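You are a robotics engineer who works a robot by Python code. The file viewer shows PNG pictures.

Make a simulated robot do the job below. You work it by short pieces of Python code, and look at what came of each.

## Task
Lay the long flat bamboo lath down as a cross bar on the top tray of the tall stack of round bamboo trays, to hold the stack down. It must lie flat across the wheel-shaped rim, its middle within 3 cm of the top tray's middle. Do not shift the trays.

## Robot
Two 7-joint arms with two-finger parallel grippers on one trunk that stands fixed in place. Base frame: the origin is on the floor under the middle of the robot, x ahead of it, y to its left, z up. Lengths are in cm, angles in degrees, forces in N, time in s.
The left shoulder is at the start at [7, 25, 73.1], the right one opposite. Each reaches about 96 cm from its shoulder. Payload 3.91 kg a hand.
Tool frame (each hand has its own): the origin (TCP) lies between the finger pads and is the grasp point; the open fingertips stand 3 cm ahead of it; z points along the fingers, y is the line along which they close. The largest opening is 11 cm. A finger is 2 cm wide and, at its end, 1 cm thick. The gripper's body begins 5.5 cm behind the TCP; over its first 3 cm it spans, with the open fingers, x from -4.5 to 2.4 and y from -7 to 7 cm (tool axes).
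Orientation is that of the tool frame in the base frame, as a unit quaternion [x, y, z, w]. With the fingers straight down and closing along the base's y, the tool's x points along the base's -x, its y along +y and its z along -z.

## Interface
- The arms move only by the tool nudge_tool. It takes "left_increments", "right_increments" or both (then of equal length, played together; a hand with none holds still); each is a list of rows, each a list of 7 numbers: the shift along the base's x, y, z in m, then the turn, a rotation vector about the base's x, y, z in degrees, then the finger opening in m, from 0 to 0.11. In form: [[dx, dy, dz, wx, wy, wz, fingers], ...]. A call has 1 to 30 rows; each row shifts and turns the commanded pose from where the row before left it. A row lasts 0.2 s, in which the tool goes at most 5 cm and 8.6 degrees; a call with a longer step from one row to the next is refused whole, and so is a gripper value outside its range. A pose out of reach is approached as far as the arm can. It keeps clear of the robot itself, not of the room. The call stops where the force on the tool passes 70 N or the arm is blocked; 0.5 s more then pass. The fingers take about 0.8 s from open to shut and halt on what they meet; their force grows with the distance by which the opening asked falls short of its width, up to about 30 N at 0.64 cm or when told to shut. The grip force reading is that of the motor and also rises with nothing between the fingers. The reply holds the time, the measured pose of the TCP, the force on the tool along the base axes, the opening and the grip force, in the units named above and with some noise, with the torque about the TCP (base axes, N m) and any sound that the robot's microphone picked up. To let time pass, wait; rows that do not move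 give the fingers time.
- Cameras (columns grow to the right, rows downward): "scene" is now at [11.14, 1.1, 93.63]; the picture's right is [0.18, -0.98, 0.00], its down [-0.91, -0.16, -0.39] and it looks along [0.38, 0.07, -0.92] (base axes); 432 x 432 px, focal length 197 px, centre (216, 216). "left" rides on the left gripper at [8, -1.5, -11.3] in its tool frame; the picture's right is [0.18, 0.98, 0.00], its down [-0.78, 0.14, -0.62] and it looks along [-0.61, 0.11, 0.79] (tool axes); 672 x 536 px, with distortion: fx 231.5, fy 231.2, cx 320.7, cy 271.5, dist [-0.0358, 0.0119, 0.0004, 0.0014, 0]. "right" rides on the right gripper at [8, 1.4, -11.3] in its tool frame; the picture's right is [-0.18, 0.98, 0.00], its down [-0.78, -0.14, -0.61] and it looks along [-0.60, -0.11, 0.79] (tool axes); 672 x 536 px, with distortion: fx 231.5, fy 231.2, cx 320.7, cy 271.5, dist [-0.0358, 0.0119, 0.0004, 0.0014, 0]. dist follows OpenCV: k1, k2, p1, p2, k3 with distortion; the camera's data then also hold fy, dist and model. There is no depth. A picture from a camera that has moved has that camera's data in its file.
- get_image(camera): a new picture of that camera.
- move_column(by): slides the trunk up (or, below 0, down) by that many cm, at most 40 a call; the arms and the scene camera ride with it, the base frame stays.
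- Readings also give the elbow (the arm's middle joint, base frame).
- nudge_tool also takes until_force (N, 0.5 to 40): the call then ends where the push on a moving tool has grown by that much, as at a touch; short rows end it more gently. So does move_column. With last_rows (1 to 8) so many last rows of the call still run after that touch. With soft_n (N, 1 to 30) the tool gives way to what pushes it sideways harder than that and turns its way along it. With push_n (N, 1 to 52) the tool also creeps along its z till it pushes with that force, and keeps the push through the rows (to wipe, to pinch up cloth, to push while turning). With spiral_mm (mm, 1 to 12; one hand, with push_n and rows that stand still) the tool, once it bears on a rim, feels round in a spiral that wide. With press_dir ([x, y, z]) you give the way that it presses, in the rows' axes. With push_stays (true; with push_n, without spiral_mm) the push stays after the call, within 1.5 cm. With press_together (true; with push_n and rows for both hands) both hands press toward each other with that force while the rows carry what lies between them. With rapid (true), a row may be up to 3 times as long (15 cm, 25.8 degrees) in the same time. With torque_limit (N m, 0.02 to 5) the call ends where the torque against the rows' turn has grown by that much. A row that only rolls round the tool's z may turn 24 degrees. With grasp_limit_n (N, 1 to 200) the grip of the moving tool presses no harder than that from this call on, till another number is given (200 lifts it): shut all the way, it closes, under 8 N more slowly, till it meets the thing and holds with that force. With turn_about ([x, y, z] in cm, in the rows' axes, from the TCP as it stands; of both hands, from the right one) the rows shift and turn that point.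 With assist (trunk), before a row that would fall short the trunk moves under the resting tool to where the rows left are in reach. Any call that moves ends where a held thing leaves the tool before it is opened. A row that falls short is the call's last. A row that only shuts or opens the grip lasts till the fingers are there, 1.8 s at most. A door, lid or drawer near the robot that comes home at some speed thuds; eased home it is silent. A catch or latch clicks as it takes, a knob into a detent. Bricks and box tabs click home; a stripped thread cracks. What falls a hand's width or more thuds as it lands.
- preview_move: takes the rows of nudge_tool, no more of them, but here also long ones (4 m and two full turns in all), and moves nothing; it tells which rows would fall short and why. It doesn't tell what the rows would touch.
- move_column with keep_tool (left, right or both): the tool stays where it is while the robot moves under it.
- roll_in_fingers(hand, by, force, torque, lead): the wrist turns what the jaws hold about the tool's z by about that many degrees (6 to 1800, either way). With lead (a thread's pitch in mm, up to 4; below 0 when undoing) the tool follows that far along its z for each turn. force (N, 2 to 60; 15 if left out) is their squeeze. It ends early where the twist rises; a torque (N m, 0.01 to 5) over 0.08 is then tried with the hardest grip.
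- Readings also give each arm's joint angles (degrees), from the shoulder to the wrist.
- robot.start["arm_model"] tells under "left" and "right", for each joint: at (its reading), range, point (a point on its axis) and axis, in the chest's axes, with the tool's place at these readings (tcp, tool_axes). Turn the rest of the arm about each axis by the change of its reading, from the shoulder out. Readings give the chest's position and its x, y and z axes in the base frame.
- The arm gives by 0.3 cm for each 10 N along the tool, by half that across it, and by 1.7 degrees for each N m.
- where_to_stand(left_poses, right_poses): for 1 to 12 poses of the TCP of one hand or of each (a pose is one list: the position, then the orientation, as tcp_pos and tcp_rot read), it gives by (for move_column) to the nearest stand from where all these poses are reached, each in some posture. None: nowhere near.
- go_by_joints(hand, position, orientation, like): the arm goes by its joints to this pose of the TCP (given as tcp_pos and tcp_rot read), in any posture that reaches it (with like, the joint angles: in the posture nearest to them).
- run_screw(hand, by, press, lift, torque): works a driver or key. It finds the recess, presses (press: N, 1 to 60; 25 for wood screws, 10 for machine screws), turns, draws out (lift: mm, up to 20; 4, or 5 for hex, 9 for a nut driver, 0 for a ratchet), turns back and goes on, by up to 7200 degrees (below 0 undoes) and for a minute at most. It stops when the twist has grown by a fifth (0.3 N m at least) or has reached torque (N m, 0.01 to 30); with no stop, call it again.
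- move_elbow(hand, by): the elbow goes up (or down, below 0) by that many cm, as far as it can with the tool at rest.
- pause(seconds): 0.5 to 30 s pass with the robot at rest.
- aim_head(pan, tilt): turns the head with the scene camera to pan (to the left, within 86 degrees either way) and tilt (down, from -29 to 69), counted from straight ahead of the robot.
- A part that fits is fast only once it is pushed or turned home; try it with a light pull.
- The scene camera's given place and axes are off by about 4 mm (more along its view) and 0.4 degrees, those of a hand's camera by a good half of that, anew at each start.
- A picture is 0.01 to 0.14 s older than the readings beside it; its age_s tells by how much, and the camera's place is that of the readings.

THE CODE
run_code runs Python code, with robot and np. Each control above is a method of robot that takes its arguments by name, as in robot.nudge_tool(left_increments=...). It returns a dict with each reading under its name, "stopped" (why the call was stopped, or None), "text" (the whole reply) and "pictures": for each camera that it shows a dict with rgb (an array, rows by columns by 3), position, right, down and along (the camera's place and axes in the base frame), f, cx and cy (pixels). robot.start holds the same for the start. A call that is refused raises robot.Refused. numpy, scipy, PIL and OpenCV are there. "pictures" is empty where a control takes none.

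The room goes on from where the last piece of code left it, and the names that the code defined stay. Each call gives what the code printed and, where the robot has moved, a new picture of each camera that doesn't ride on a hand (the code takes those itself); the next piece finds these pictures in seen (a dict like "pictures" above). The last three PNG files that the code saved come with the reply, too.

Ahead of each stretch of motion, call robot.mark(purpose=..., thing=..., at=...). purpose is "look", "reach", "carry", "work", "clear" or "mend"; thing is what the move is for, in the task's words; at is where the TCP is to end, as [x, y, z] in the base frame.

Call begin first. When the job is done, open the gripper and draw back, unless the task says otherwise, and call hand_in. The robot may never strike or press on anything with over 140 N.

Request:
begin()

```text
The code runs in /workdir/runs/start0.
time_s: 0.0
left_tcp_pos: [54.41, 45.12, 35.43]
left_tcp_rot: [0.0, 1.0, -0.001, 0.0]
left_contact_force: [-0.6, 0.6, 0.0]
left_moment: [0.0, 0.0, -0.01]
left_grip_width: 11.0
left_grasp_force: 0.2
left_joint angles: [25.5, 53.6, -27.2, 96.1, 57.9, -96.0, 20.9]
left_elbow: [19.07, 56.7, 51.85]
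right_tcp_pos: [66.34, -20.09, 38.49]
right_tcp_rot: [0.0, 1.0, -0.001, 0.0]
right_contact_force: [-0.2, 0.0, 0.0]
right_moment: [0.0, 0.01, 0.01]
right_grip_width: 11.03
right_grasp_force: 0.0
right_joint angles: [79.9, 33.8, -97.2, 80.9, -96.6, 75.9, -131.5]
right_elbow: [41.01, -45.6, 66.81]
trunk travel left (down, up): [-16.6, 77.4]
chest position: [0.19, 0.12, 73.02]
chest axes: [[1.0, 0.0, -0.0038], [0.0, 1.0, -0.0007], [0.0038, 0.0007, 1.0]]
head pan, tilt: [10.1, 67.0]
at 0 s; pictures: scene
```

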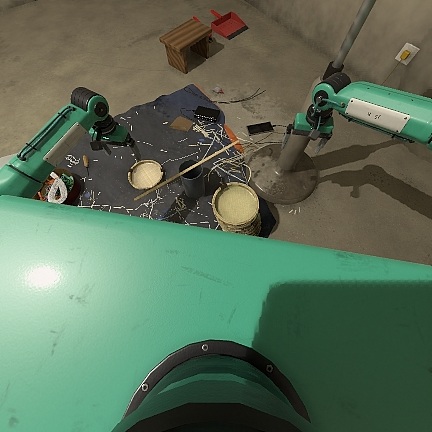

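```python
from PIL import Image
import cv2
print(robot.start.keys())
P={}
for c in ['scene','left','right']:
    r=robot.get_image(camera=c)
    p=r['pictures'][c]
    P[c]=p
    print(c,{k:v for k,v in p.items() if k!='rgb'})
Image.fromarray(P['scene']['rgb'][60:260,60:330]).resize((1350,1000),Image.BICUBIC).save('s.png')
Image.fromarray(P['left']['rgb']).resize((1344,1072),Image.BICUBIC).save('l.png')
Image.fromarray(P['right']['rgb']).resize((1344,1072),Image.BICUBIC).save('r.png')
print(robot.start['arm_model'])
```

```text
dict_keys(['stopped', 'text', 'time_s', 'left_tcp_pos', 'left_tcp_rot', 'left_contact_force', 'left_moment', 'left_grip_width', 'left_grasp_force', 'left_joint angles', 'left_elbow', 'right_tcp_pos', 'right_tcp_rot', 'right_contact_force', 'right_moment', 'right_grip_width', 'right_grasp_force', 'right_joint angles', 'right_elbow', 'trunk travel left (down, up)', 'chest position', 'chest axes', 'head pan, tilt', 'pictures', 'arm_model'])
scene {'position': array([11.14,  1.1 , 93.63]), 'right': array([ 1.757e-01, -9.844e-01,  1.000e-04]), 'down': array([-0.9076, -0.162 , -0.3872]), 'along': array([ 0.3812,  0.068 , -0.922 ]), 'f': 196.7, 'cx': 216.0, 'cy': 216.0, 'age_s': 0.111}
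left {'position': array([46.47, 43.74, 46.85]), 'right': array([-0.1785,  0.9839, -0.0018]), 'down': array([0.776 , 0.142 , 0.6146]), 'along': array([ 0.605 ,  0.1083, -0.7889]), 'f': 231.5, 'cx': 320.7, 'cy': 271.5, 'fy': 231.2, 'dist': array([-0.0358,  0.0119,  0.0004,  0.0014,  0.    ]), 'model': 'radial', 'age_s': 0.125}
right {'position': array([ 58.22, -18.41,  49.79]), 'right': array([1.803e-01, 9.836e-01, 6.000e-04]), 'down': array([ 0.7754, -0.1425,  0.6152]), 'along': array([ 0.6052, -0.1105, -0.7884]), 'f': 231.5, 'cx': 320.7, 'cy': 271.5, 'fy': 231.2, 'dist': array([-0.0358,  0.0119,  0.0004,  0.0014,  0.    ]), 'model': 'radial', 'age_s': 0.107}
{'left': {'at': [25.49, 53.59, -27.16, 96.08, 57.92, -96.02, 20.88], 'range': [[-66.0, 170.0], [-23.0, 147.0], [-147.0, 147.0], [2.0, 144.0], [-164.0, 164.0], [-115.0, 115.0], [-172.0, 172.0]], 'point': [[6.72, 17.39, 0.07], [6.72, 24.95, 0.08], [9.81, 34.61, -6.33], [18.94, 56.61, -21.18], [30.65, 53.96, -20.91], [54.01, 45.03, -18.12], [54.04, 45.04, -23.62]], 'axis': [[0.0, -1.0, -0.0007], [0.901, -0.0003, 0.4339], [-0.2575, -0.8052, 0.5341], [-0.1006, -0.5274, -0.8436], [-0.9284, 0.3547, -0.1111], [-0.3566, -0.9343, -0.0029], [-0.0068, -0.0005, 1.0]], 'slides': [False, False, False, False, False, False, False], 'tcp': [54.14, 45.04, -37.12], 'tool_axes': [[-1.0, 0.0001, -0.0068], [0.0001, 1.0, 0.0005], [0.0068, 0.0005, -1.0]]}, 'right': {'at': [79.92, 33.8, -97.25, 80.9, -96.57, 75.94, -131.53], 'range': [[-66.0, 170.0], [-23.0, 147.0], [-147.0, 147.0], [2.0, 144.0], [-164.0, 164.0], [-115.0, 115.0], [-172.0, 172.0]], 'point': [[6.72, -17.49, 0.05], [6.72, -25.05, 0.04], [16.54, -31.73, -1.67], [40.51, -45.65, -6.11], [49.6, -38.41, -9.14], [65.83, -20.14, -15.12], [65.87, -20.14, -20.62]], 'axis': [[0.0, -1.0, -0.0007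], [-0.1713, 0.0007, -0.9852], [0.8187, -0.5562, -0.1427], [0.239, 0.1041, 0.9654], [0.645, 0.7262, -0.238], [-0.7485, 0.6632, -0.0048], [0.0069, 0.0006, -1.0]], 'slides': [False, False, False, False, False, False, False], 'tcp': [65.96, -20.13, -34.12], 'tool_axes': [[-1.0, 0.0001, -0.0069], [0.0001, 1.0, 0.0006], [0.0069, 0.0006, -1.0]]}}
at 0 s; pictures: s.png, l.png, r.png
```

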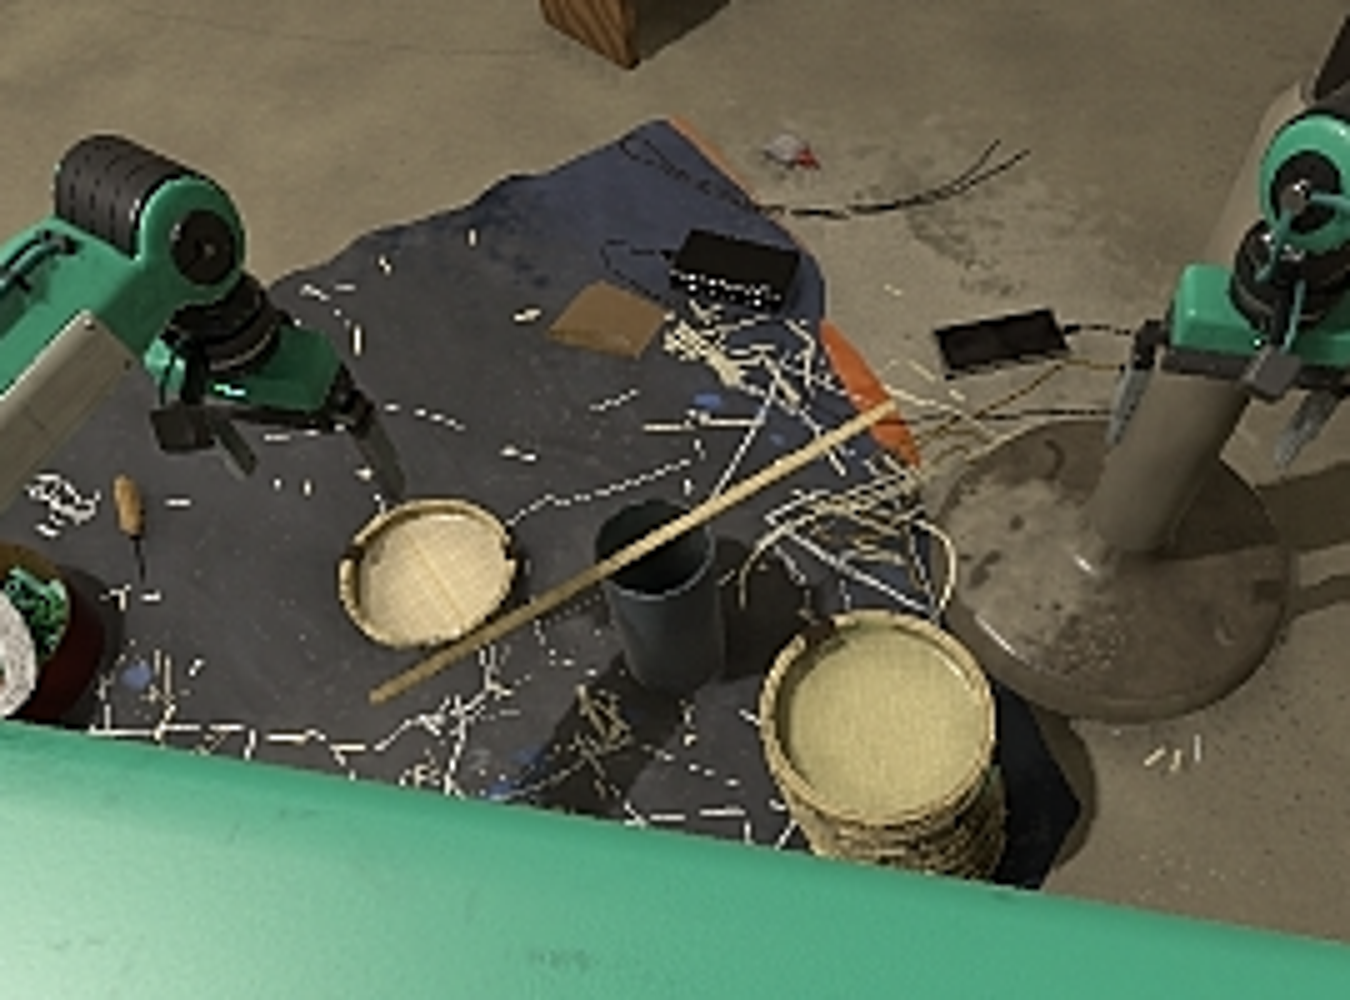

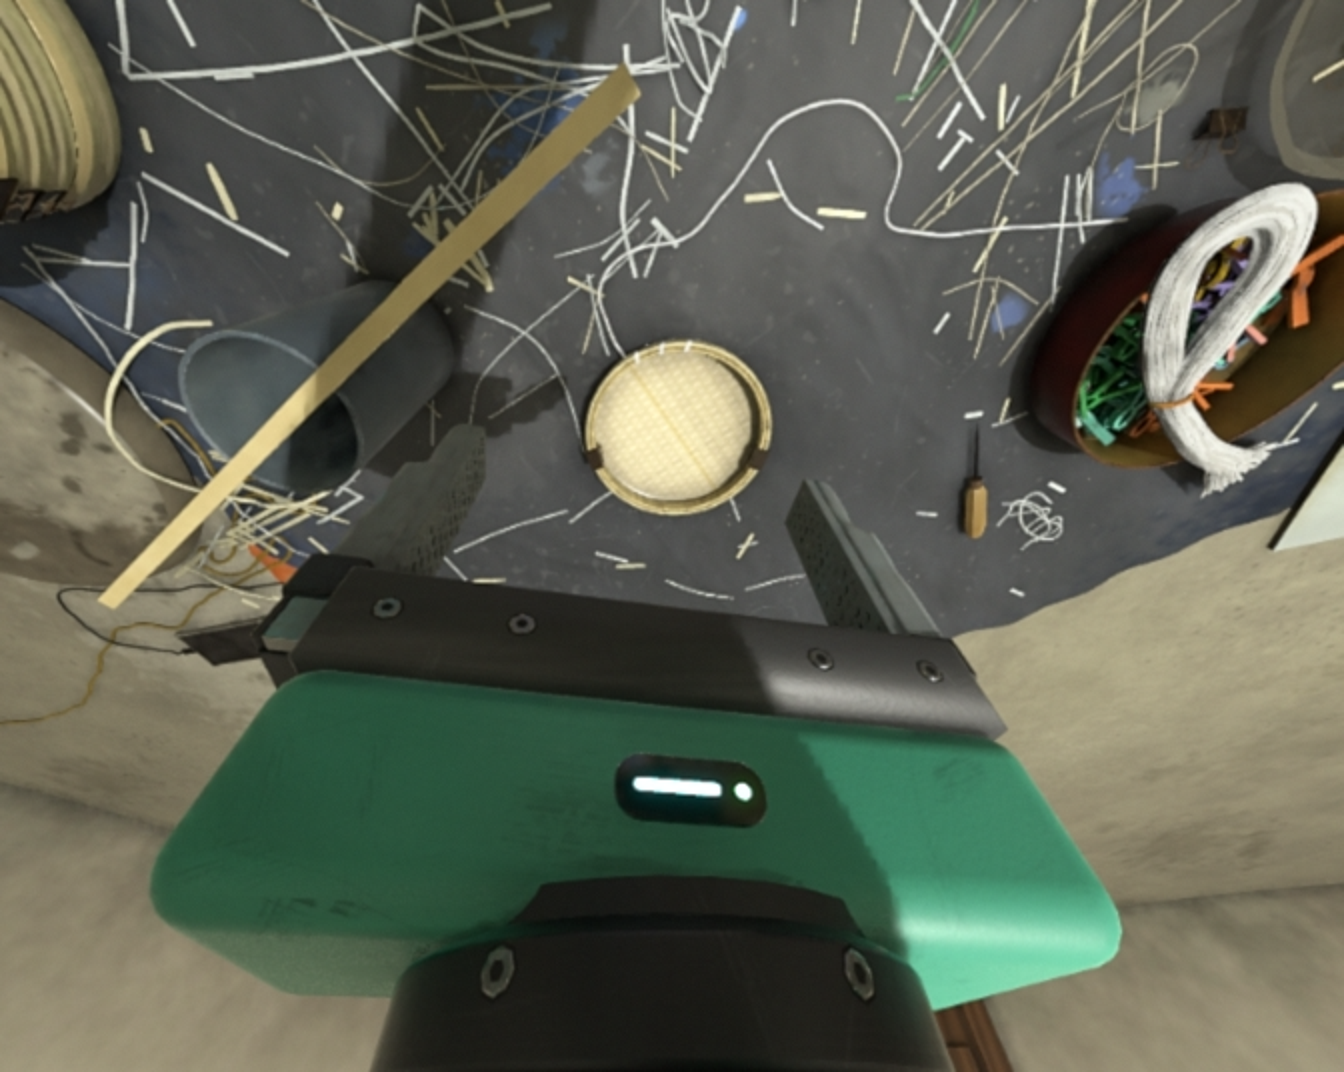

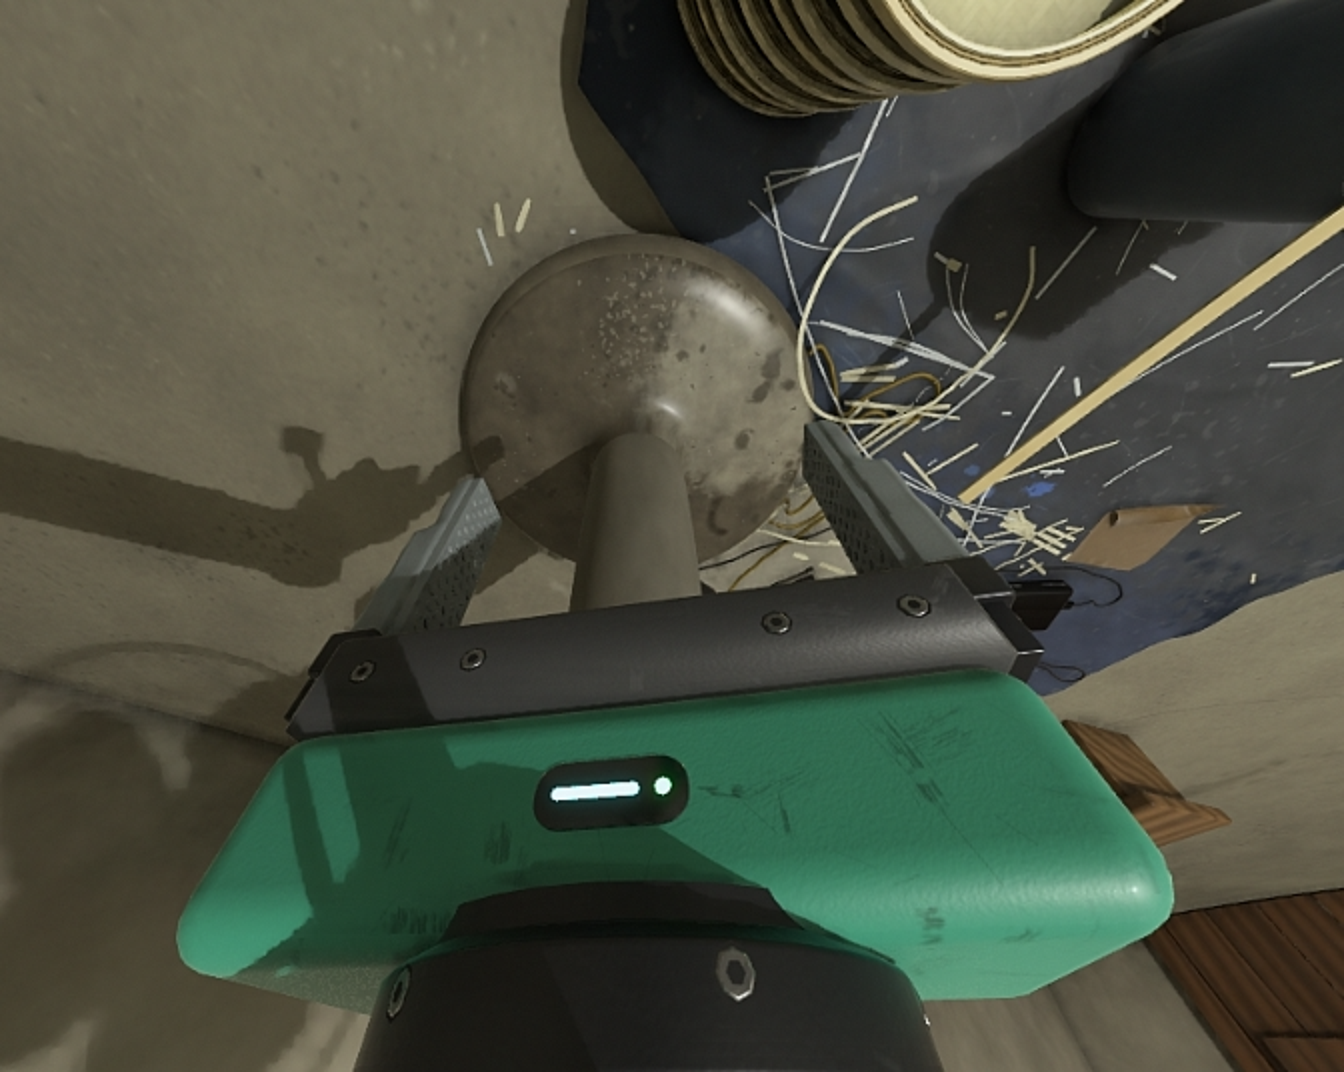

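```python
def ray(p,u,v):
    if 'dist' in p and p['dist'] is not None:
        K=np.array([[p['f'],0,p['cx']],[0,p['fy'],p['cy']],[0,0,1]])
        x,y=cv2.undistortPointsIter(np.array([[[u,v]]],float),K,np.array(p['dist']),None,None,(3,100,1e-9))[0,0]
    else:
        x=(u-p['cx'])/p['f'];y=(v-p['cy'])/p['f']
    d=np.array(p['along'])+x*np.array(p['right'])+y*np.array(p['down'])
    return np.array(p['position'],float),d/np.linalg.norm(d)
def proj(p,X):
    X=np.atleast_2d(np.array(X,float))-p['position']
    c=np.stack([X@p['right'],X@p['down'],X@p['along']],1)
    K=np.array([[p['f'],0,p['cx']],[0,p.get('fy',p['f']),p['cy']],[0,0,1]])
    d=np.array(p.get('dist',np.zeros(5)))
    return cv2.projectPoints(c,np.zeros(3),np.zeros(3),K,d)[0][:,0]
def tri(*rs):
    A=np.zeros((3,3));b=np.zeros(3)
    for o,d in rs:
        M=np.eye(3)-np.outer(d,d);A+=M;b+=M@o
    X=np.linalg.solve(A,b)
    return X,[float(np.linalg.norm(np.cross(X-o,d))) for o,d in rs]
def onz(p,u,v,z):
    o,d=ray(p,u,v);return o+d*(z-o[2])/d[2]
def avg(c,n=8):
    a=[]
    for i in range(n):
        p=robot.get_image(camera=c)['pictures'][c];a.append(p['rgb'].astype(float))
    p=dict(p);p['rgb']=np.mean(a,0).round().astype(np.uint8);return p
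def crop(p,u0,v0,u1,v1,s,name):
    Image.fromarray(p['rgb'][v0:v1,u0:u1]).resize(((u1-u0)*s,(v1-v0)*s),Image.BICUBIC).save(name)
np.set_printoptions(precision=2,suppress=True)
S=lambda x,y:(60+(x+.5)/5-.5,60+(y+.5)/5-.5)
H=lambda x,y:((x+.5)/2-.5,(y+.5)/2-.5)
print('near',tri(ray(P['scene'],*S(372,697)),ray(P['left'],*H(633,78))))
print('far',tri(ray(P['scene'],*S(893,404)),ray(P['left'],*H(105,605)),ray(P['right'],*H(964,498))))
P={c:avg(c) for c in P}
crop(P['scene'],200,170,280,250,12,'s.png')
crop(P['scene'],125,130,245,210,10,'s2.png')
crop(P['right'],320,0,672,130,4,'r.png')
```

```text
near (array([43.05, 42.35, 19.66]), [0.3679001710134332, 0.3679001710134323])
far (array([82.17,  3.  , 19.66]), [0.5174106365139719, 0.1154072387285591, 0.5742682826725367])
at 0 s; pictures: s.png, s2.png, r.png
```

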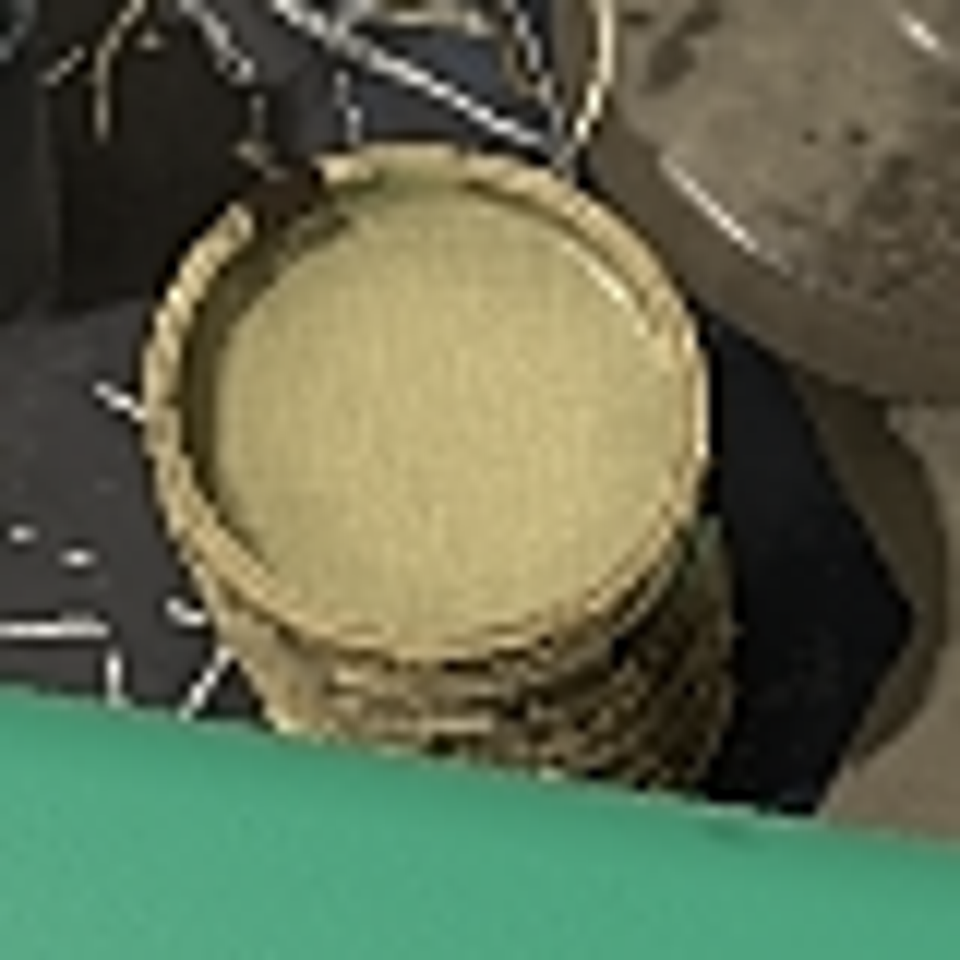

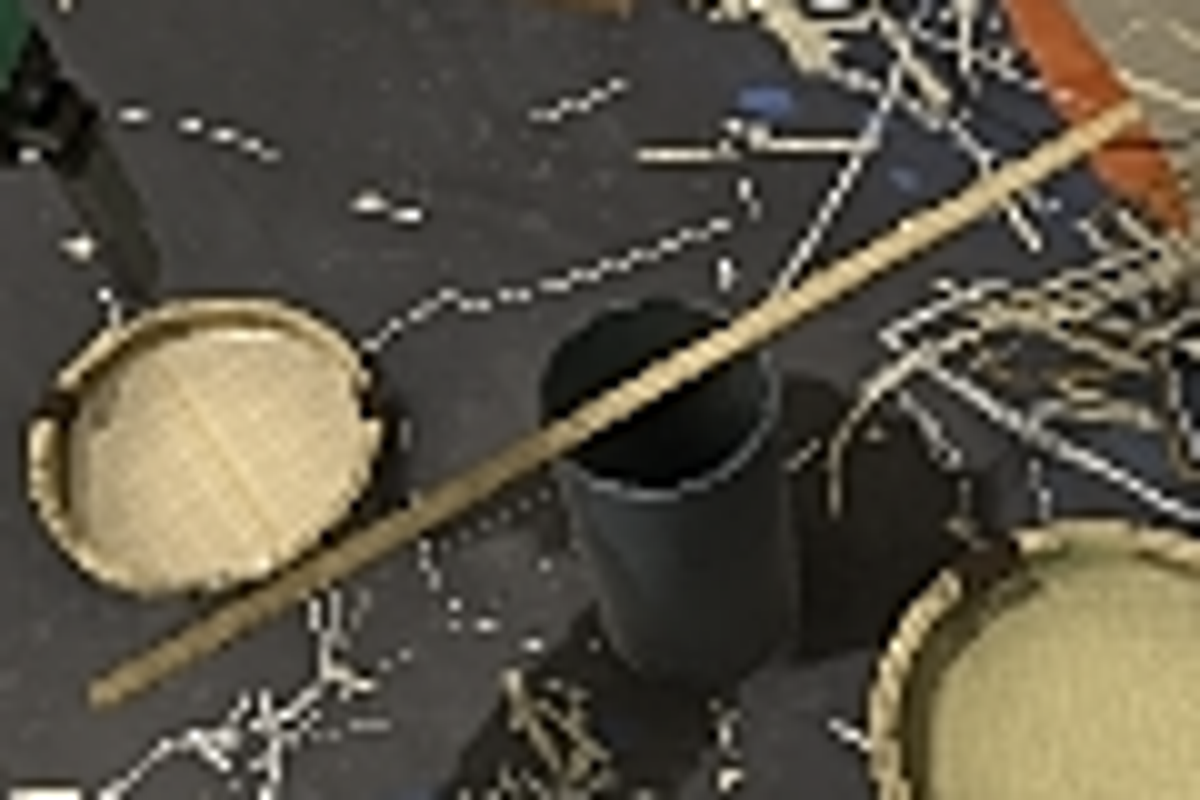

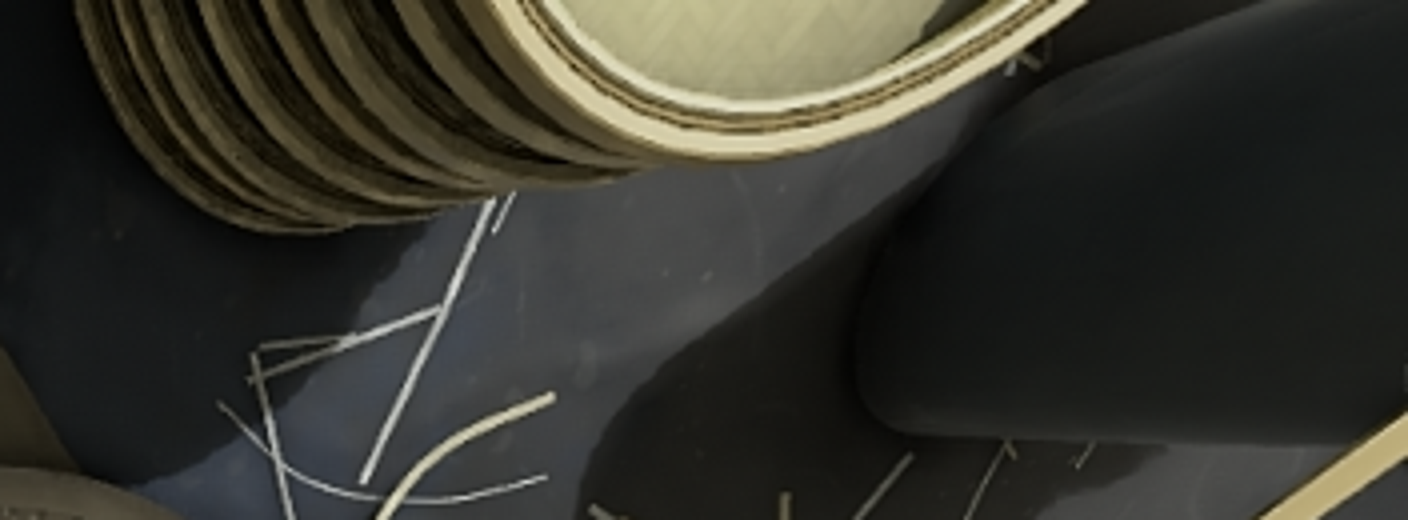

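```python
from scipy.optimize import least_squares
C=lambda u0,v0,s:(lambda x,y:(u0+(x+.5)/s-.5,v0+(y+.5)/s-.5))
f=C(200,170,12)
so=[f(*q) for q in [(143,390),(160,300),(220,212),(330,155),(420,142),(520,158),(600,198),(670,280),(710,390),(700,490),(650,570),(570,630),(440,662),(330,645),(230,585),(165,490)]]
f=C(320,0,4)
ro=[f(*q) for q in [(495,5),(540,60),(600,112),(660,143),(730,155),(810,144),(900,112),(990,65),(1075,5)]]
def fitc(obs,x0):
    def res(x):
        r=[]
        for p,pts in obs:
            for q in pts:
                r.append(np.linalg.norm(onz(p,*q,x[2])[:2]-x[:2])-x[3])
        return r
    s=least_squares(res,x0);return s.x,np.array(s.fun)
print(fitc([(P['scene'],so),(P['right'],ro)],[45,0,25,9]))
for z in [15,20,25,30]:
    pts=np.array([onz(P['scene'],*q,z) for q in so]);print(z,(pts.max(0)+pts.min(0))/2,(pts.max(0)-pts.min(0)))
f=C(125,130,10)
bs=[f(*q) for q in [(538,400),(565,340),(650,297),(730,315),(780,390),(745,460),(650,500),(570,470)]]
bl=[H(*q) for q in [(180,370),(190,340),(225,328),(275,342),(355,410),(365,455),(345,487),(305,492),(250,478),(200,430)]]
print(fitc([(P['scene'],bs),(P['left'],bl)],[62,22,20,5]))
crop(P['left'],30,10,350,320,4,'l.png')
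crop(P['left'],0,0,120,140,6,'l2.png')
```

```text
(array([47.84, -0.23, 22.6 ,  9.64]), array([-0.05,  0.05,  0.21,  0.14,  0.17,  0.19,  0.16, -0.17, -0.16,
       -0.08, -0.1 , -0.06,  0.05,  0.12,  0.07, -0.09,  0.24,  0.14,
        0.1 ,  0.09,  0.04, -0.09, -0.23, -0.32, -0.43]))
15 [51.82 -0.28 15.  ] [21.33 20.88  0.  ]
20 [49.23 -0.19 20.  ] [19.97 19.55  0.  ]
25 [46.65 -0.11 25.  ] [18.62 18.22  0.  ]
30 [44.06 -0.02 30.  ] [17.26 16.89  0.  ]
(array([62.59, 22.32, 18.84,  5.55]), array([-0.17,  0.02,  0.39,  0.3 ,  0.16, -0.29, -0.26, -0.35, -0.02,
        0.32,  0.37,  0.13,  0.19,  0.06, -0.09, -0.43, -0.07, -0.25]))
at 0 s; pictures: l.png, l2.png
```

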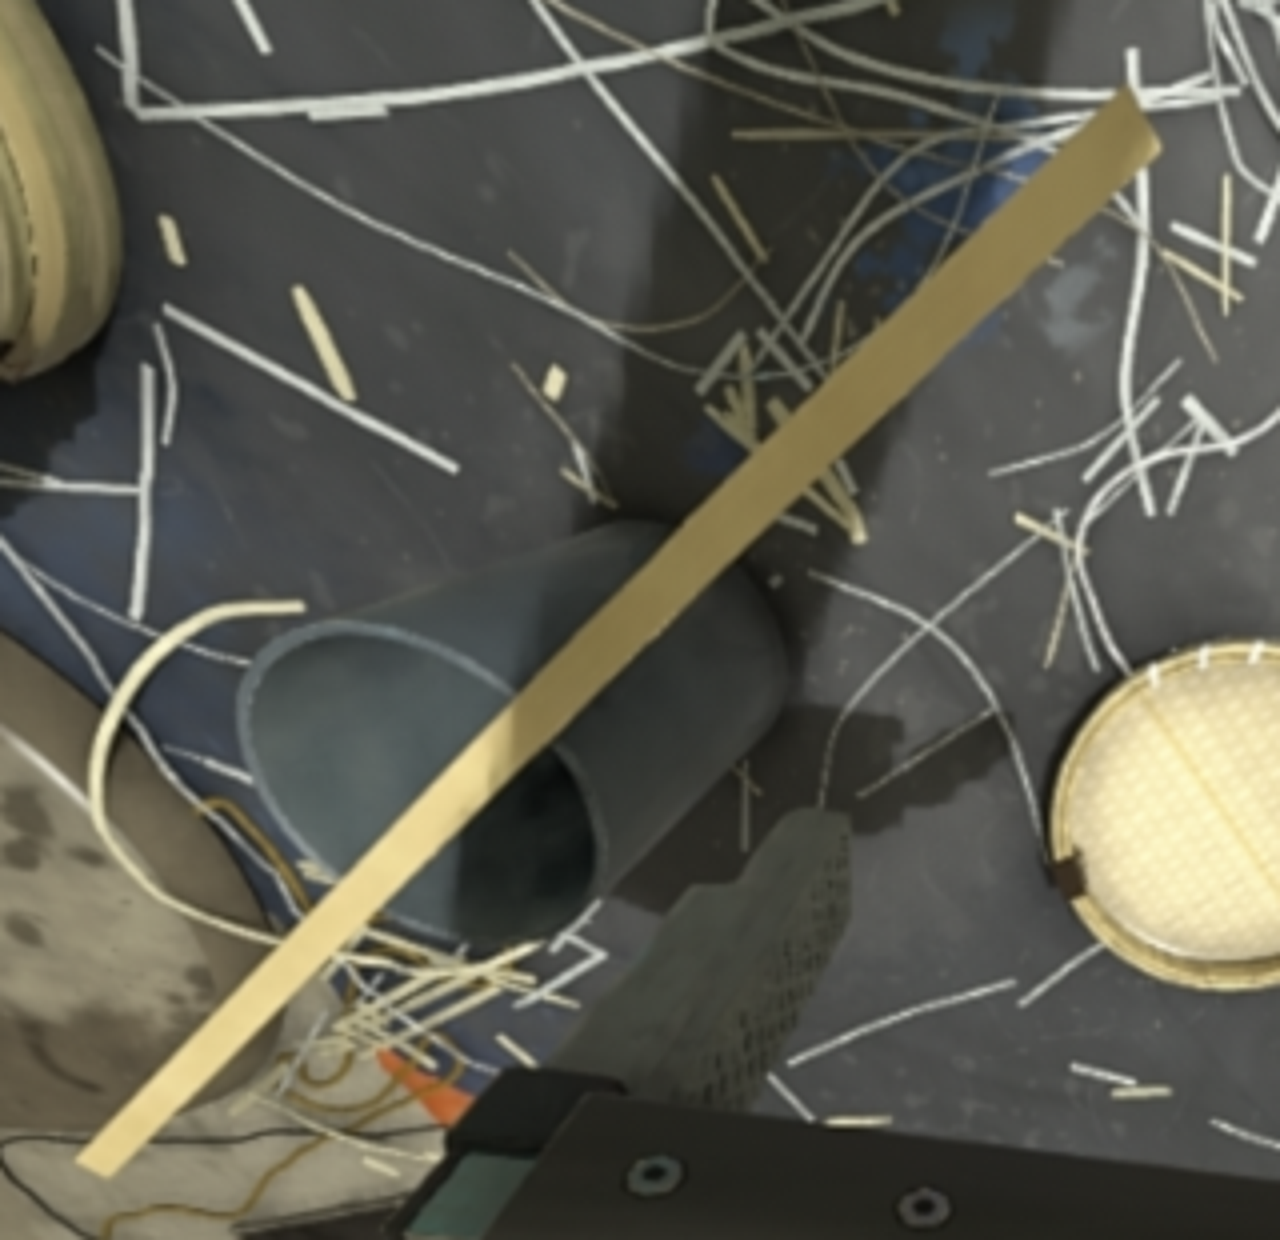

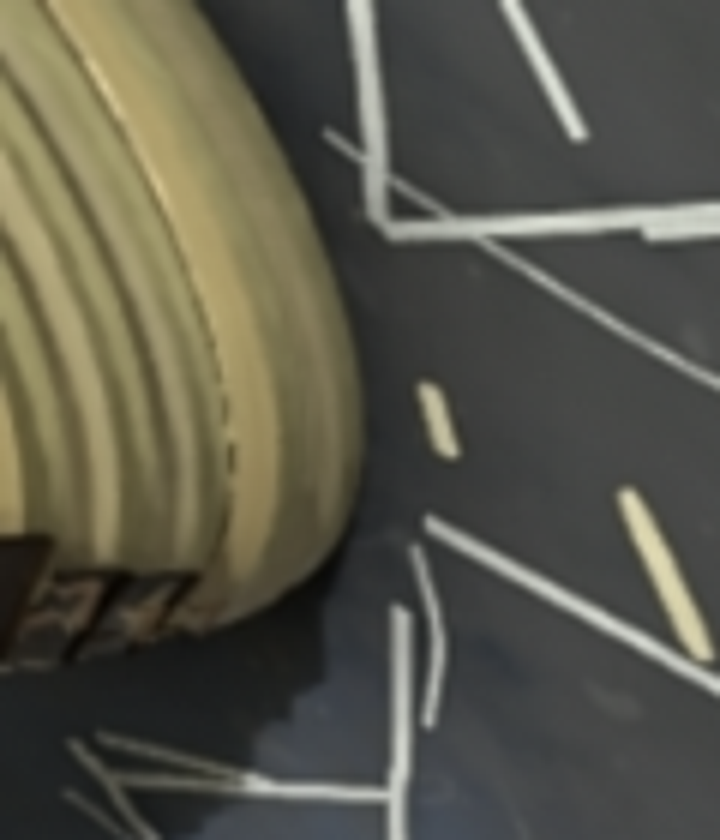

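```python
from scipy.spatial.transform import Rotation as R
f=C(30,10,4)
cs=[f(*q) for q in [(1127,88),(1162,147),(76,1161),(110,1179)]]
for z in [19.2,19.7,20.2]:
    q=np.array([onz(P['left'],*c,z) for c in cs]);d=q[2:].mean(0)-q[:2].mean(0)
    print(z,q.mean(0),np.linalg.norm(q[0]-q[1]),np.linalg.norm(q[2]-q[3]),np.linalg.norm(d),np.degrees(np.arctan2(d[1],d[0])))
print('pole',tri(ray(P['scene'],*S(1115,552)),ray(P['right'],*H(640,433))))
print('binding',onz(P['scene'],*C(200,170,12)(285,195),22.6))
def path(st,hand,pos,yaw,g0,g1,n,via=None):
    p0=np.array(st[hand+'_tcp_pos']);R0=R.from_quat(st[hand+'_tcp_rot'])
    R1=R.from_euler('z',yaw,degrees=True)*R.from_quat([0,1,0,0]) if yaw is not None else R0
    w=(R1*R0.inv()).as_rotvec(degrees=True)
    t=np.linspace(0,1,n+1);s=t*t*(3-2*t)
    cp=np.array([p0]+(via or [])+[pos],float)
    from math import comb
    k=len(cp)-1
    pts=sum(comb(k,i)*((1-s)**(k-i)*s**i)[:,None]*cp[i] for i in range(k+1))
    return [[*map(float,(pts[i+1]-pts[i])/100),*map(float,w*(s[i+1]-s[i])),float(g0+(g1-g0)*s[i+1])] for i in range(n)]
st=robot.get_image(camera='left')
print(st['text'])
st=robot.start
rows=path(st,'left',[62.5,22.6,28.0],-45,.11,.045,12,via=[[61,26,35]])
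print(np.array(rows)*[100,100,100,1,1,1,100])
print(robot.preview_move(left_increments=rows+[[0,0,-.065,0,0,0,.045],[0,0,.08,0,0,0,0],[-.147,-.228,0,0,0,-20,0],[0,0,-.05,0,0,0,0]])['text'])
```

```text
19.2 [62.77 22.54 19.2 ] 1.1824559429884312 1.3113059368022801 56.620612024514365 -44.977199438552866
19.7 [62.48 22.93 19.7 ] 1.1610733762074477 1.2875933520499807 55.596731156078306 -44.97719943855287
20.2 [62.18 23.31 20.2 ] 1.139690809426465 1.2638807672976857 54.572850287642225 -44.977199438552866
pole (array([ 75.41, -21.51,  11.62]), [0.2152223032244542, 0.21522230322446506])
binding [54.55  5.74 22.6 ]
taken
[[ 0.26 -0.75 -0.02  0.   -0.   -0.89 10.87]
 [ 0.69 -2.   -0.08  0.01 -0.   -2.45 10.52]
 [ 0.99 -2.84 -0.2   0.01 -0.   -3.7   9.98]
 [ 1.14 -3.27 -0.37  0.01 -0.   -4.64  9.31]
 [ 1.16 -3.3  -0.59  0.01 -0.01 -5.26  8.55]
 [ 1.08 -3.03 -0.82  0.01 -0.01 -5.57  7.75]
 [ 0.92 -2.55 -1.02  0.01 -0.01 -5.57  6.95]
 [ 0.73 -1.96 -1.15  0.01 -0.01 -5.26  6.19]
 [ 0.53 -1.37 -1.16  0.01 -0.   -4.64  5.52]
 [ 0.34 -0.86 -1.03  0.01 -0.   -3.7   4.98]
 [ 0.19 -0.45 -0.73  0.01 -0.   -2.45  4.63]
 [ 0.06 -0.14 -0.27  0.   -0.   -0.89  4.5 ]]
every row is in reach
at 0 s; pictures: scene
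```

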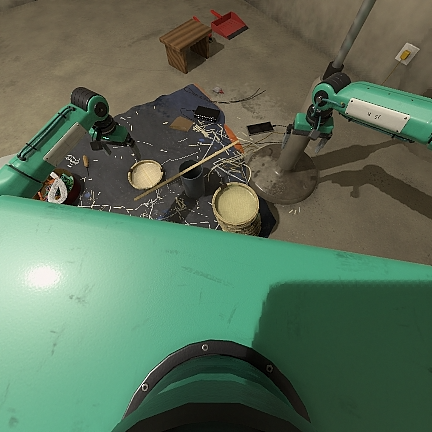

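```python
robot.mark(purpose='reach',thing='long flat bamboo lath',at=[62.5,22.7,27.0])
rows=path(st,'left',[62.5,22.7,27.0],-45,.11,.04,12,via=[[61,26,35]])
st=robot.nudge_tool(left_increments=rows)
print(st['text'])
L1=avg('left',4)
crop(L1,0,0,672,536,2,'l.png')
print({k:v for k,v in L1.items() if k!='rgb'})
```

```text
time_s: 2.9
left_tcp_pos: [62.39, 22.53, 27.0]
left_tcp_rot: [0.382, 0.924, 0.002, 0.001]
left_contact_force: [0.2, 0.5, 0.1]
left_moment: [0.01, 0.01, -0.02]
left_grip_width: 4.07
left_grasp_force: 0.0
left_joint angles: [40.4, 28.6, -49.8, 80.4, 46.5, -91.3, -9.4]
left_elbow: [31.23, 42.79, 46.72]
right_tcp_pos: [66.34, -20.1, 38.5]
right_tcp_rot: [0.0, 1.0, 0.0, 0.0]
right_contact_force: [-0.1, 1.3, -0.9]
right_moment: [-0.05, 0.03, 0.0]
right_grip_width: 11.03
right_grasp_force: 0.0
right_joint angles: [80.0, 33.8, -97.2, 80.9, -96.6, 76.0, -131.5]
right_elbow: [41.01, -45.6, 66.81]
left joints allow a turn about the tool's z of: [170.0, -220.0]
trunk travel left (down, up): [-16.6, 77.4]
chest position: [0.22, 0.07, 73.02]
chest axes: [[1.0, 0.0, -0.0042], [0.0, 1.0, 0.0], [0.0042, 0.0, 1.0]]
head pan, tilt: [10.1, 67.0]
{'position': array([55.67, 27.11, 38.22]), 'right': array([0.57, 0.82, 0.  ]), 'down': array([ 0.65, -0.45,  0.62]), 'along': array([ 0.51, -0.35, -0.79]), 'f': 231.5, 'cx': 320.7, 'cy': 271.5, 'fy': 231.2, 'dist': array([-0.04,  0.01,  0.  ,  0.  ,  0.  ]), 'model': 'radial', 'age_s': 0.114}
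at 3 s; pictures: scene, l.png
```

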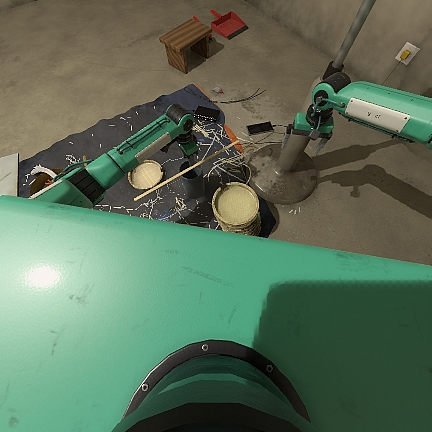

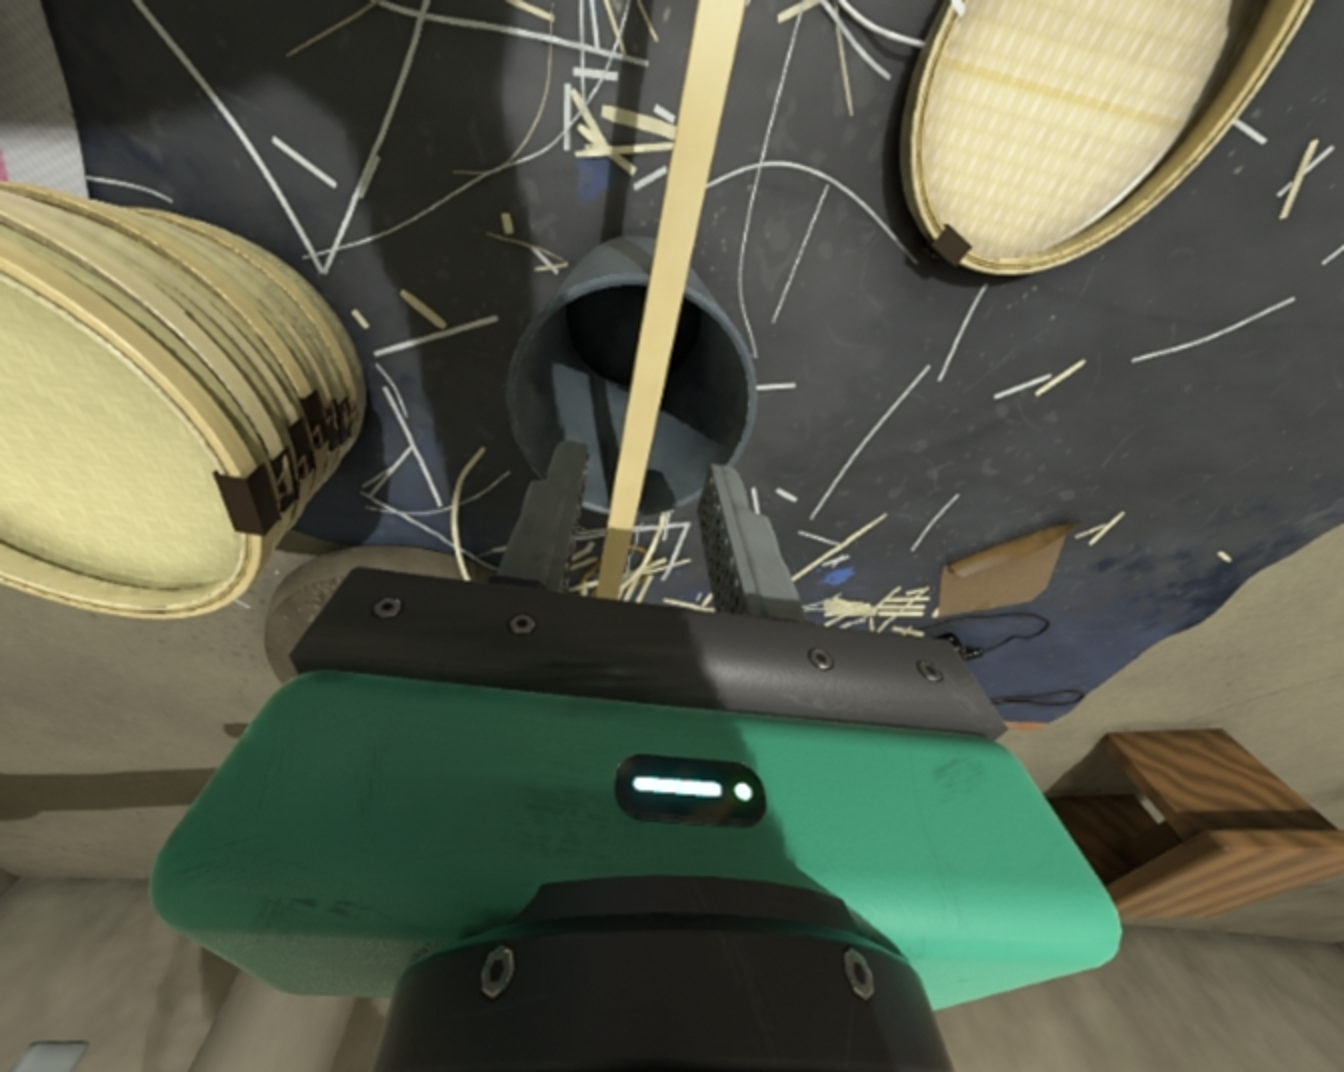

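```python
def edges(p,v,u0,u1):
    a=p['rgb'][v,u0:u1].astype(float);s=a[:,0]-a[:,2]
    i=np.argmax(np.convolve(s,np.ones(9)/9,'same'));y=a[:,0]
    th=(y[i]+np.percentile(y,15))/2
    l=i
    while l>0 and y[l]>th:l-=1
    r=i
    while r<len(y)-1 and y[r]>th:r+=1
    return u0+l+(th-y[l])/(y[l+1]-y[l]),u0+r-(th-y[r])/(y[r-1]-y[r])
nrm=np.array([.7071,.7071,0]);dr=np.array([.7071,-.7071,0])
E=[(v,edges(L1,v,int(360-v*.19)-25,int(360-v*.19)+25)) for v in [15,30,45,105,125,150,170,190,210,240]]
for z in [19.2,19.7,20.2]:
    q=np.array([onz(P['left'],*c,z) for c in cs])
    print(z,'first view',q[:,:]@nrm,q.mean(0)@nrm)
    print(np.array([[onz(L1,e[0],v,z)@dr,onz(L1,e[0],v,z)@nrm,onz(L1,e[1],v,z)@nrm] for v,e in E]).T)
crop(L1,0,80,200,320,5,'l.png')
crop(L1,235,110,415,320,6,'l2.png')
```

```text
19.2 first view [59.73 60.91 59.68 60.99] 60.3271605364783
[[16.36 16.97 17.62 20.64 21.83 23.47 24.92 26.51 28.27 31.31]
 [59.38 59.38 59.37 59.36 59.35 59.33 59.33 59.33 59.31 59.3 ]
 [60.65 60.65 60.64 60.63 60.64 60.66 60.66 60.65 60.65 60.63]]
19.7 first view [59.8  60.96 59.76 61.04] 60.389734324245424
[[16.46 17.05 17.68 20.63 21.79 23.38 24.79 26.34 28.06 31.02]
 [59.36 59.35 59.35 59.33 59.33 59.31 59.31 59.31 59.29 59.28]
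 [60.59 60.6  60.59 60.58 60.58 60.6  60.6  60.6  60.59 60.58]]
20.2 first view [59.87 61.01 59.83 61.09] 60.452308112012545
[[16.56 17.14 17.75 20.62 21.74 23.3  24.67 26.18 27.85 30.72]
 [59.33 59.33 59.32 59.31 59.31 59.29 59.29 59.28 59.27 59.26]
 [60.54 60.54 60.53 60.52 60.53 60.54 60.54 60.54 60.54 60.52]]
at 3 s; pictures: l.png, l2.png
```

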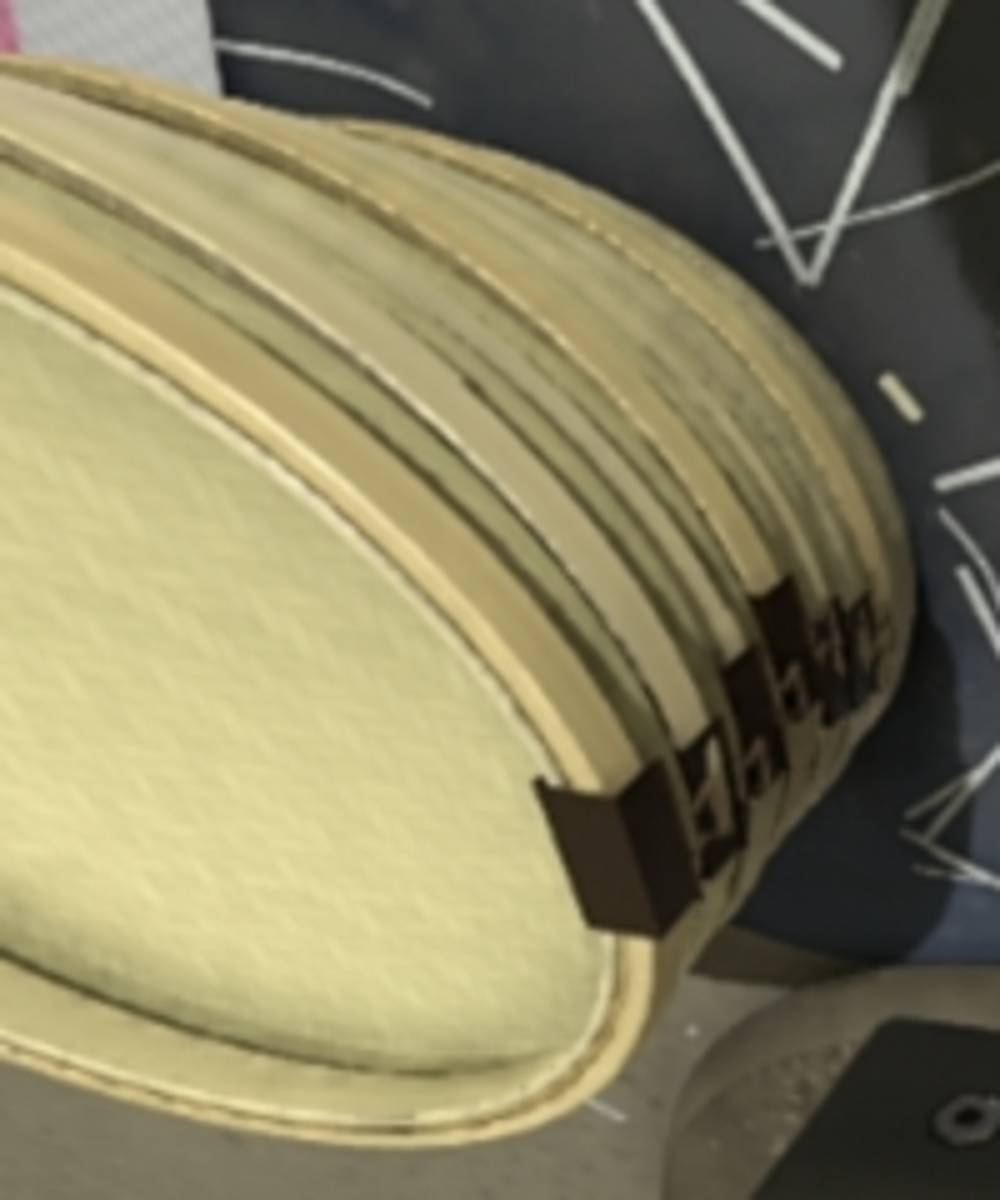

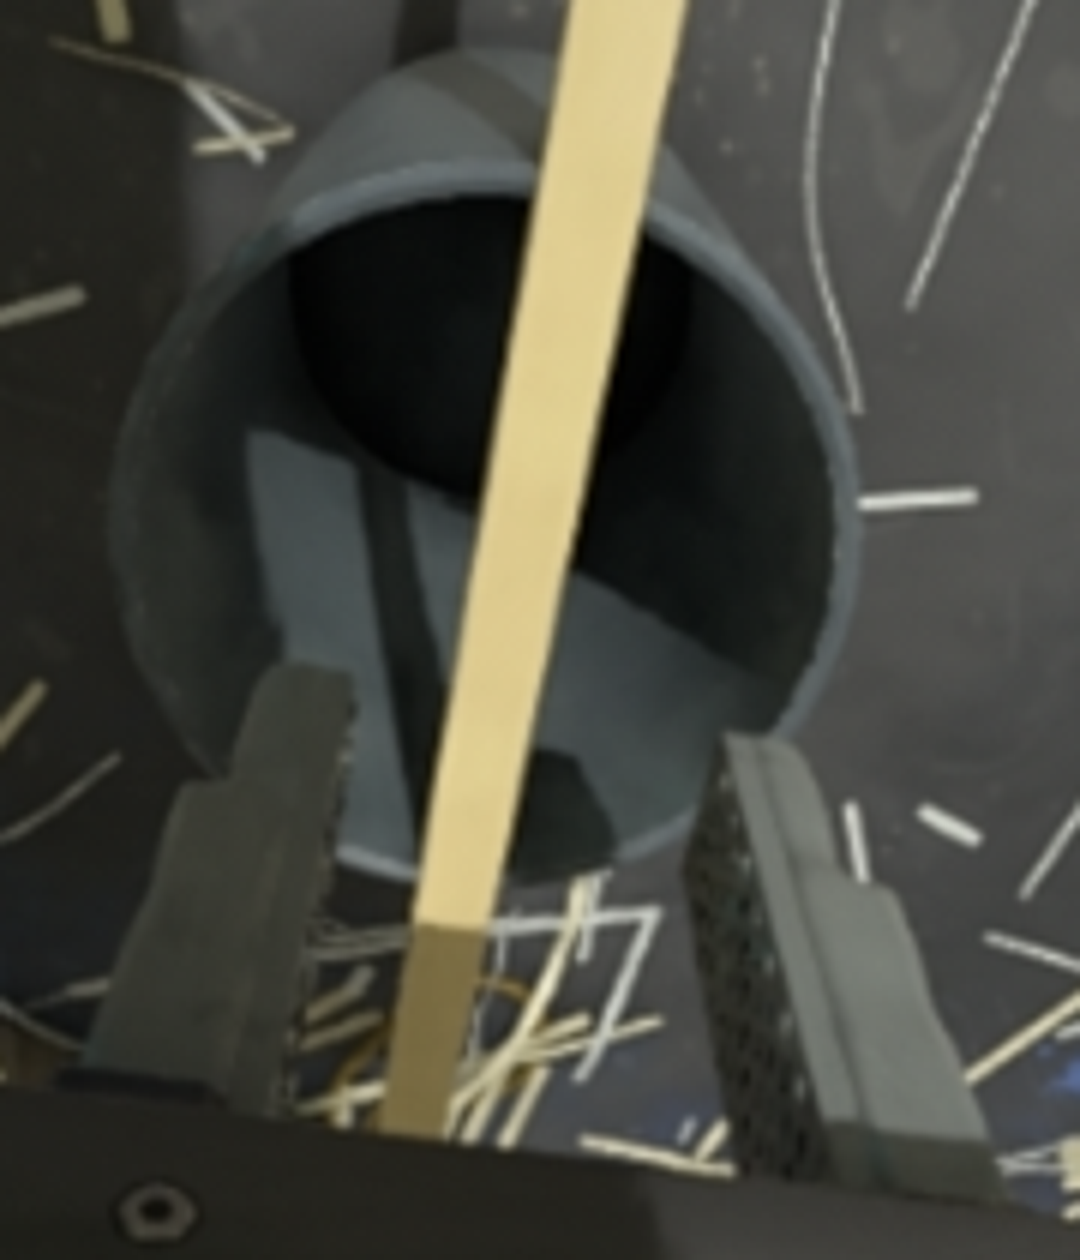

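```python
f=C(235,110,6)
b1=[f(*q) for q in [(108,520),(135,390),(215,275),(330,190),(460,160),(660,205),(770,290),(840,410),(862,530),(840,660),(790,740),(640,858),(530,885),(380,880),(200,770),(135,660)]]
f=C(30,10,4)
b0=[f(*q) for q in [(236,715),(250,665),(290,630),(350,619),(420,632),(480,662),(570,750),(600,810),(608,870),(590,915),(470,952),(400,930),(300,850),(255,785)]]
print('pipe L0 L1',fitc([(P['left'],b0),(L1,b1)],[62,22,20,5]))
print('pipe all',fitc([(P['left'],b0),(L1,b1),(P['scene'],bs)],[62,22,20,5])[0])
f=C(0,80,5)
t1=[f(*q) for q in [(0,245),(120,315),(250,405),(400,540),(520,670),(590,775),(650,990),(620,1065),(540,1120),(400,1148),(250,1135),(100,1095),(0,1062)]]
fl=[f(*q) for q in [(0,948),(100,992),(200,1030),(300,1058),(400,1072),(480,1070)]]
ti=[f(*q) for q in [(0,300),(130,375),(280,480),(420,615),(520,740),(605,970),(570,1050),(480,1102),(380,1112),(200,1088),(0,1025)]]
print('tray all',fitc([(P['scene'],so),(P['right'],ro),(L1,t1)],[45,0,25,9]))
print('tray L1 R',fitc([(P['right'],ro),(L1,t1)],[45,0,25,9])[0])
print('tray L1 S',fitc([(P['scene'],so),(L1,t1)],[45,0,25,9])[0])
T=fitc([(P['scene'],so),(P['right'],ro),(L1,t1)],[45,0,25,9])[0]
print('inner',np.array([np.linalg.norm(onz(L1,*q,T[2])[:2]-T[:2]) for q in ti]))
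for d in [1,1.5,2,2.5]:
    print(d,np.array([np.linalg.norm(onz(L1,*q,T[2]-d)[:2]-T[:2]) for q in fl]))
Rt=R.from_quat(st['left_tcp_rot']);p=np.array(st['left_tcp_pos'])
for t in [[1,2,3],[-1,2,3],[1,-2,3],[1,2,2],[-1,2,2]]:
    print(t,(proj(L1,p+Rt.apply(t))[0]-[235,110]+.5)*6)
```

```text
pipe L0 L1 (array([62.16, 22.3 , 18.86,  5.51]), array([-0.1 , -0.16, -0.14, -0.07,  0.02,  0.06,  0.04,  0.06,  0.15,
        0.22,  0.47,  0.48,  0.07, -0.04,  0.06,  0.08,  0.05,  0.1 ,
        0.08, -0.01, -0.07, -0.14, -0.18, -0.18, -0.28, -0.28, -0.29,
       -0.06,  0.05,  0.02]))
pipe all [62.25 22.33 19.    5.5 ]
tray all (array([48.1 ,  0.07, 21.24,  9.57]), array([-0.19,  0.08,  0.47,  0.64,  0.82,  0.95,  0.97,  0.62,  0.51,
        0.42,  0.21,  0.06, -0.05, -0.11, -0.21, -0.34, -0.15, -0.27,
       -0.32, -0.3 , -0.3 , -0.35, -0.38, -0.36, -0.36,  0.18,  0.19,
        0.17,  0.01, -0.03, -0.1 , -0.19, -0.27, -0.41, -0.36, -0.33,
       -0.47, -0.48]))
tray L1 R [47.81  0.1  21.11  9.53]
tray L1 S [48.36 -0.08 21.05  9.64]
inner [8.94 8.95 8.94 8.76 8.67 8.58 8.44 8.28 8.1  7.9  7.76]
1 [7.05 7.16 7.39 7.64 7.87 8.07]
1.5 [7.98 8.04 8.17 8.29 8.36 8.39]
2 [8.93 8.93 8.98 8.99 8.9  8.78]
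2.5 [9.87 9.83 9.82 9.73 9.5  9.23]
[1, 2, 3] [707.4 723.8]
[-1, 2, 3] [665.28 867.53]
[1, -2, 3] [358.22 666.96]
[1, 2, 2] [717.4  767.31]
[-1, 2, 2] [672.45 914.9 ]
at 3 s; pictures: none, as the robot has not moved
```

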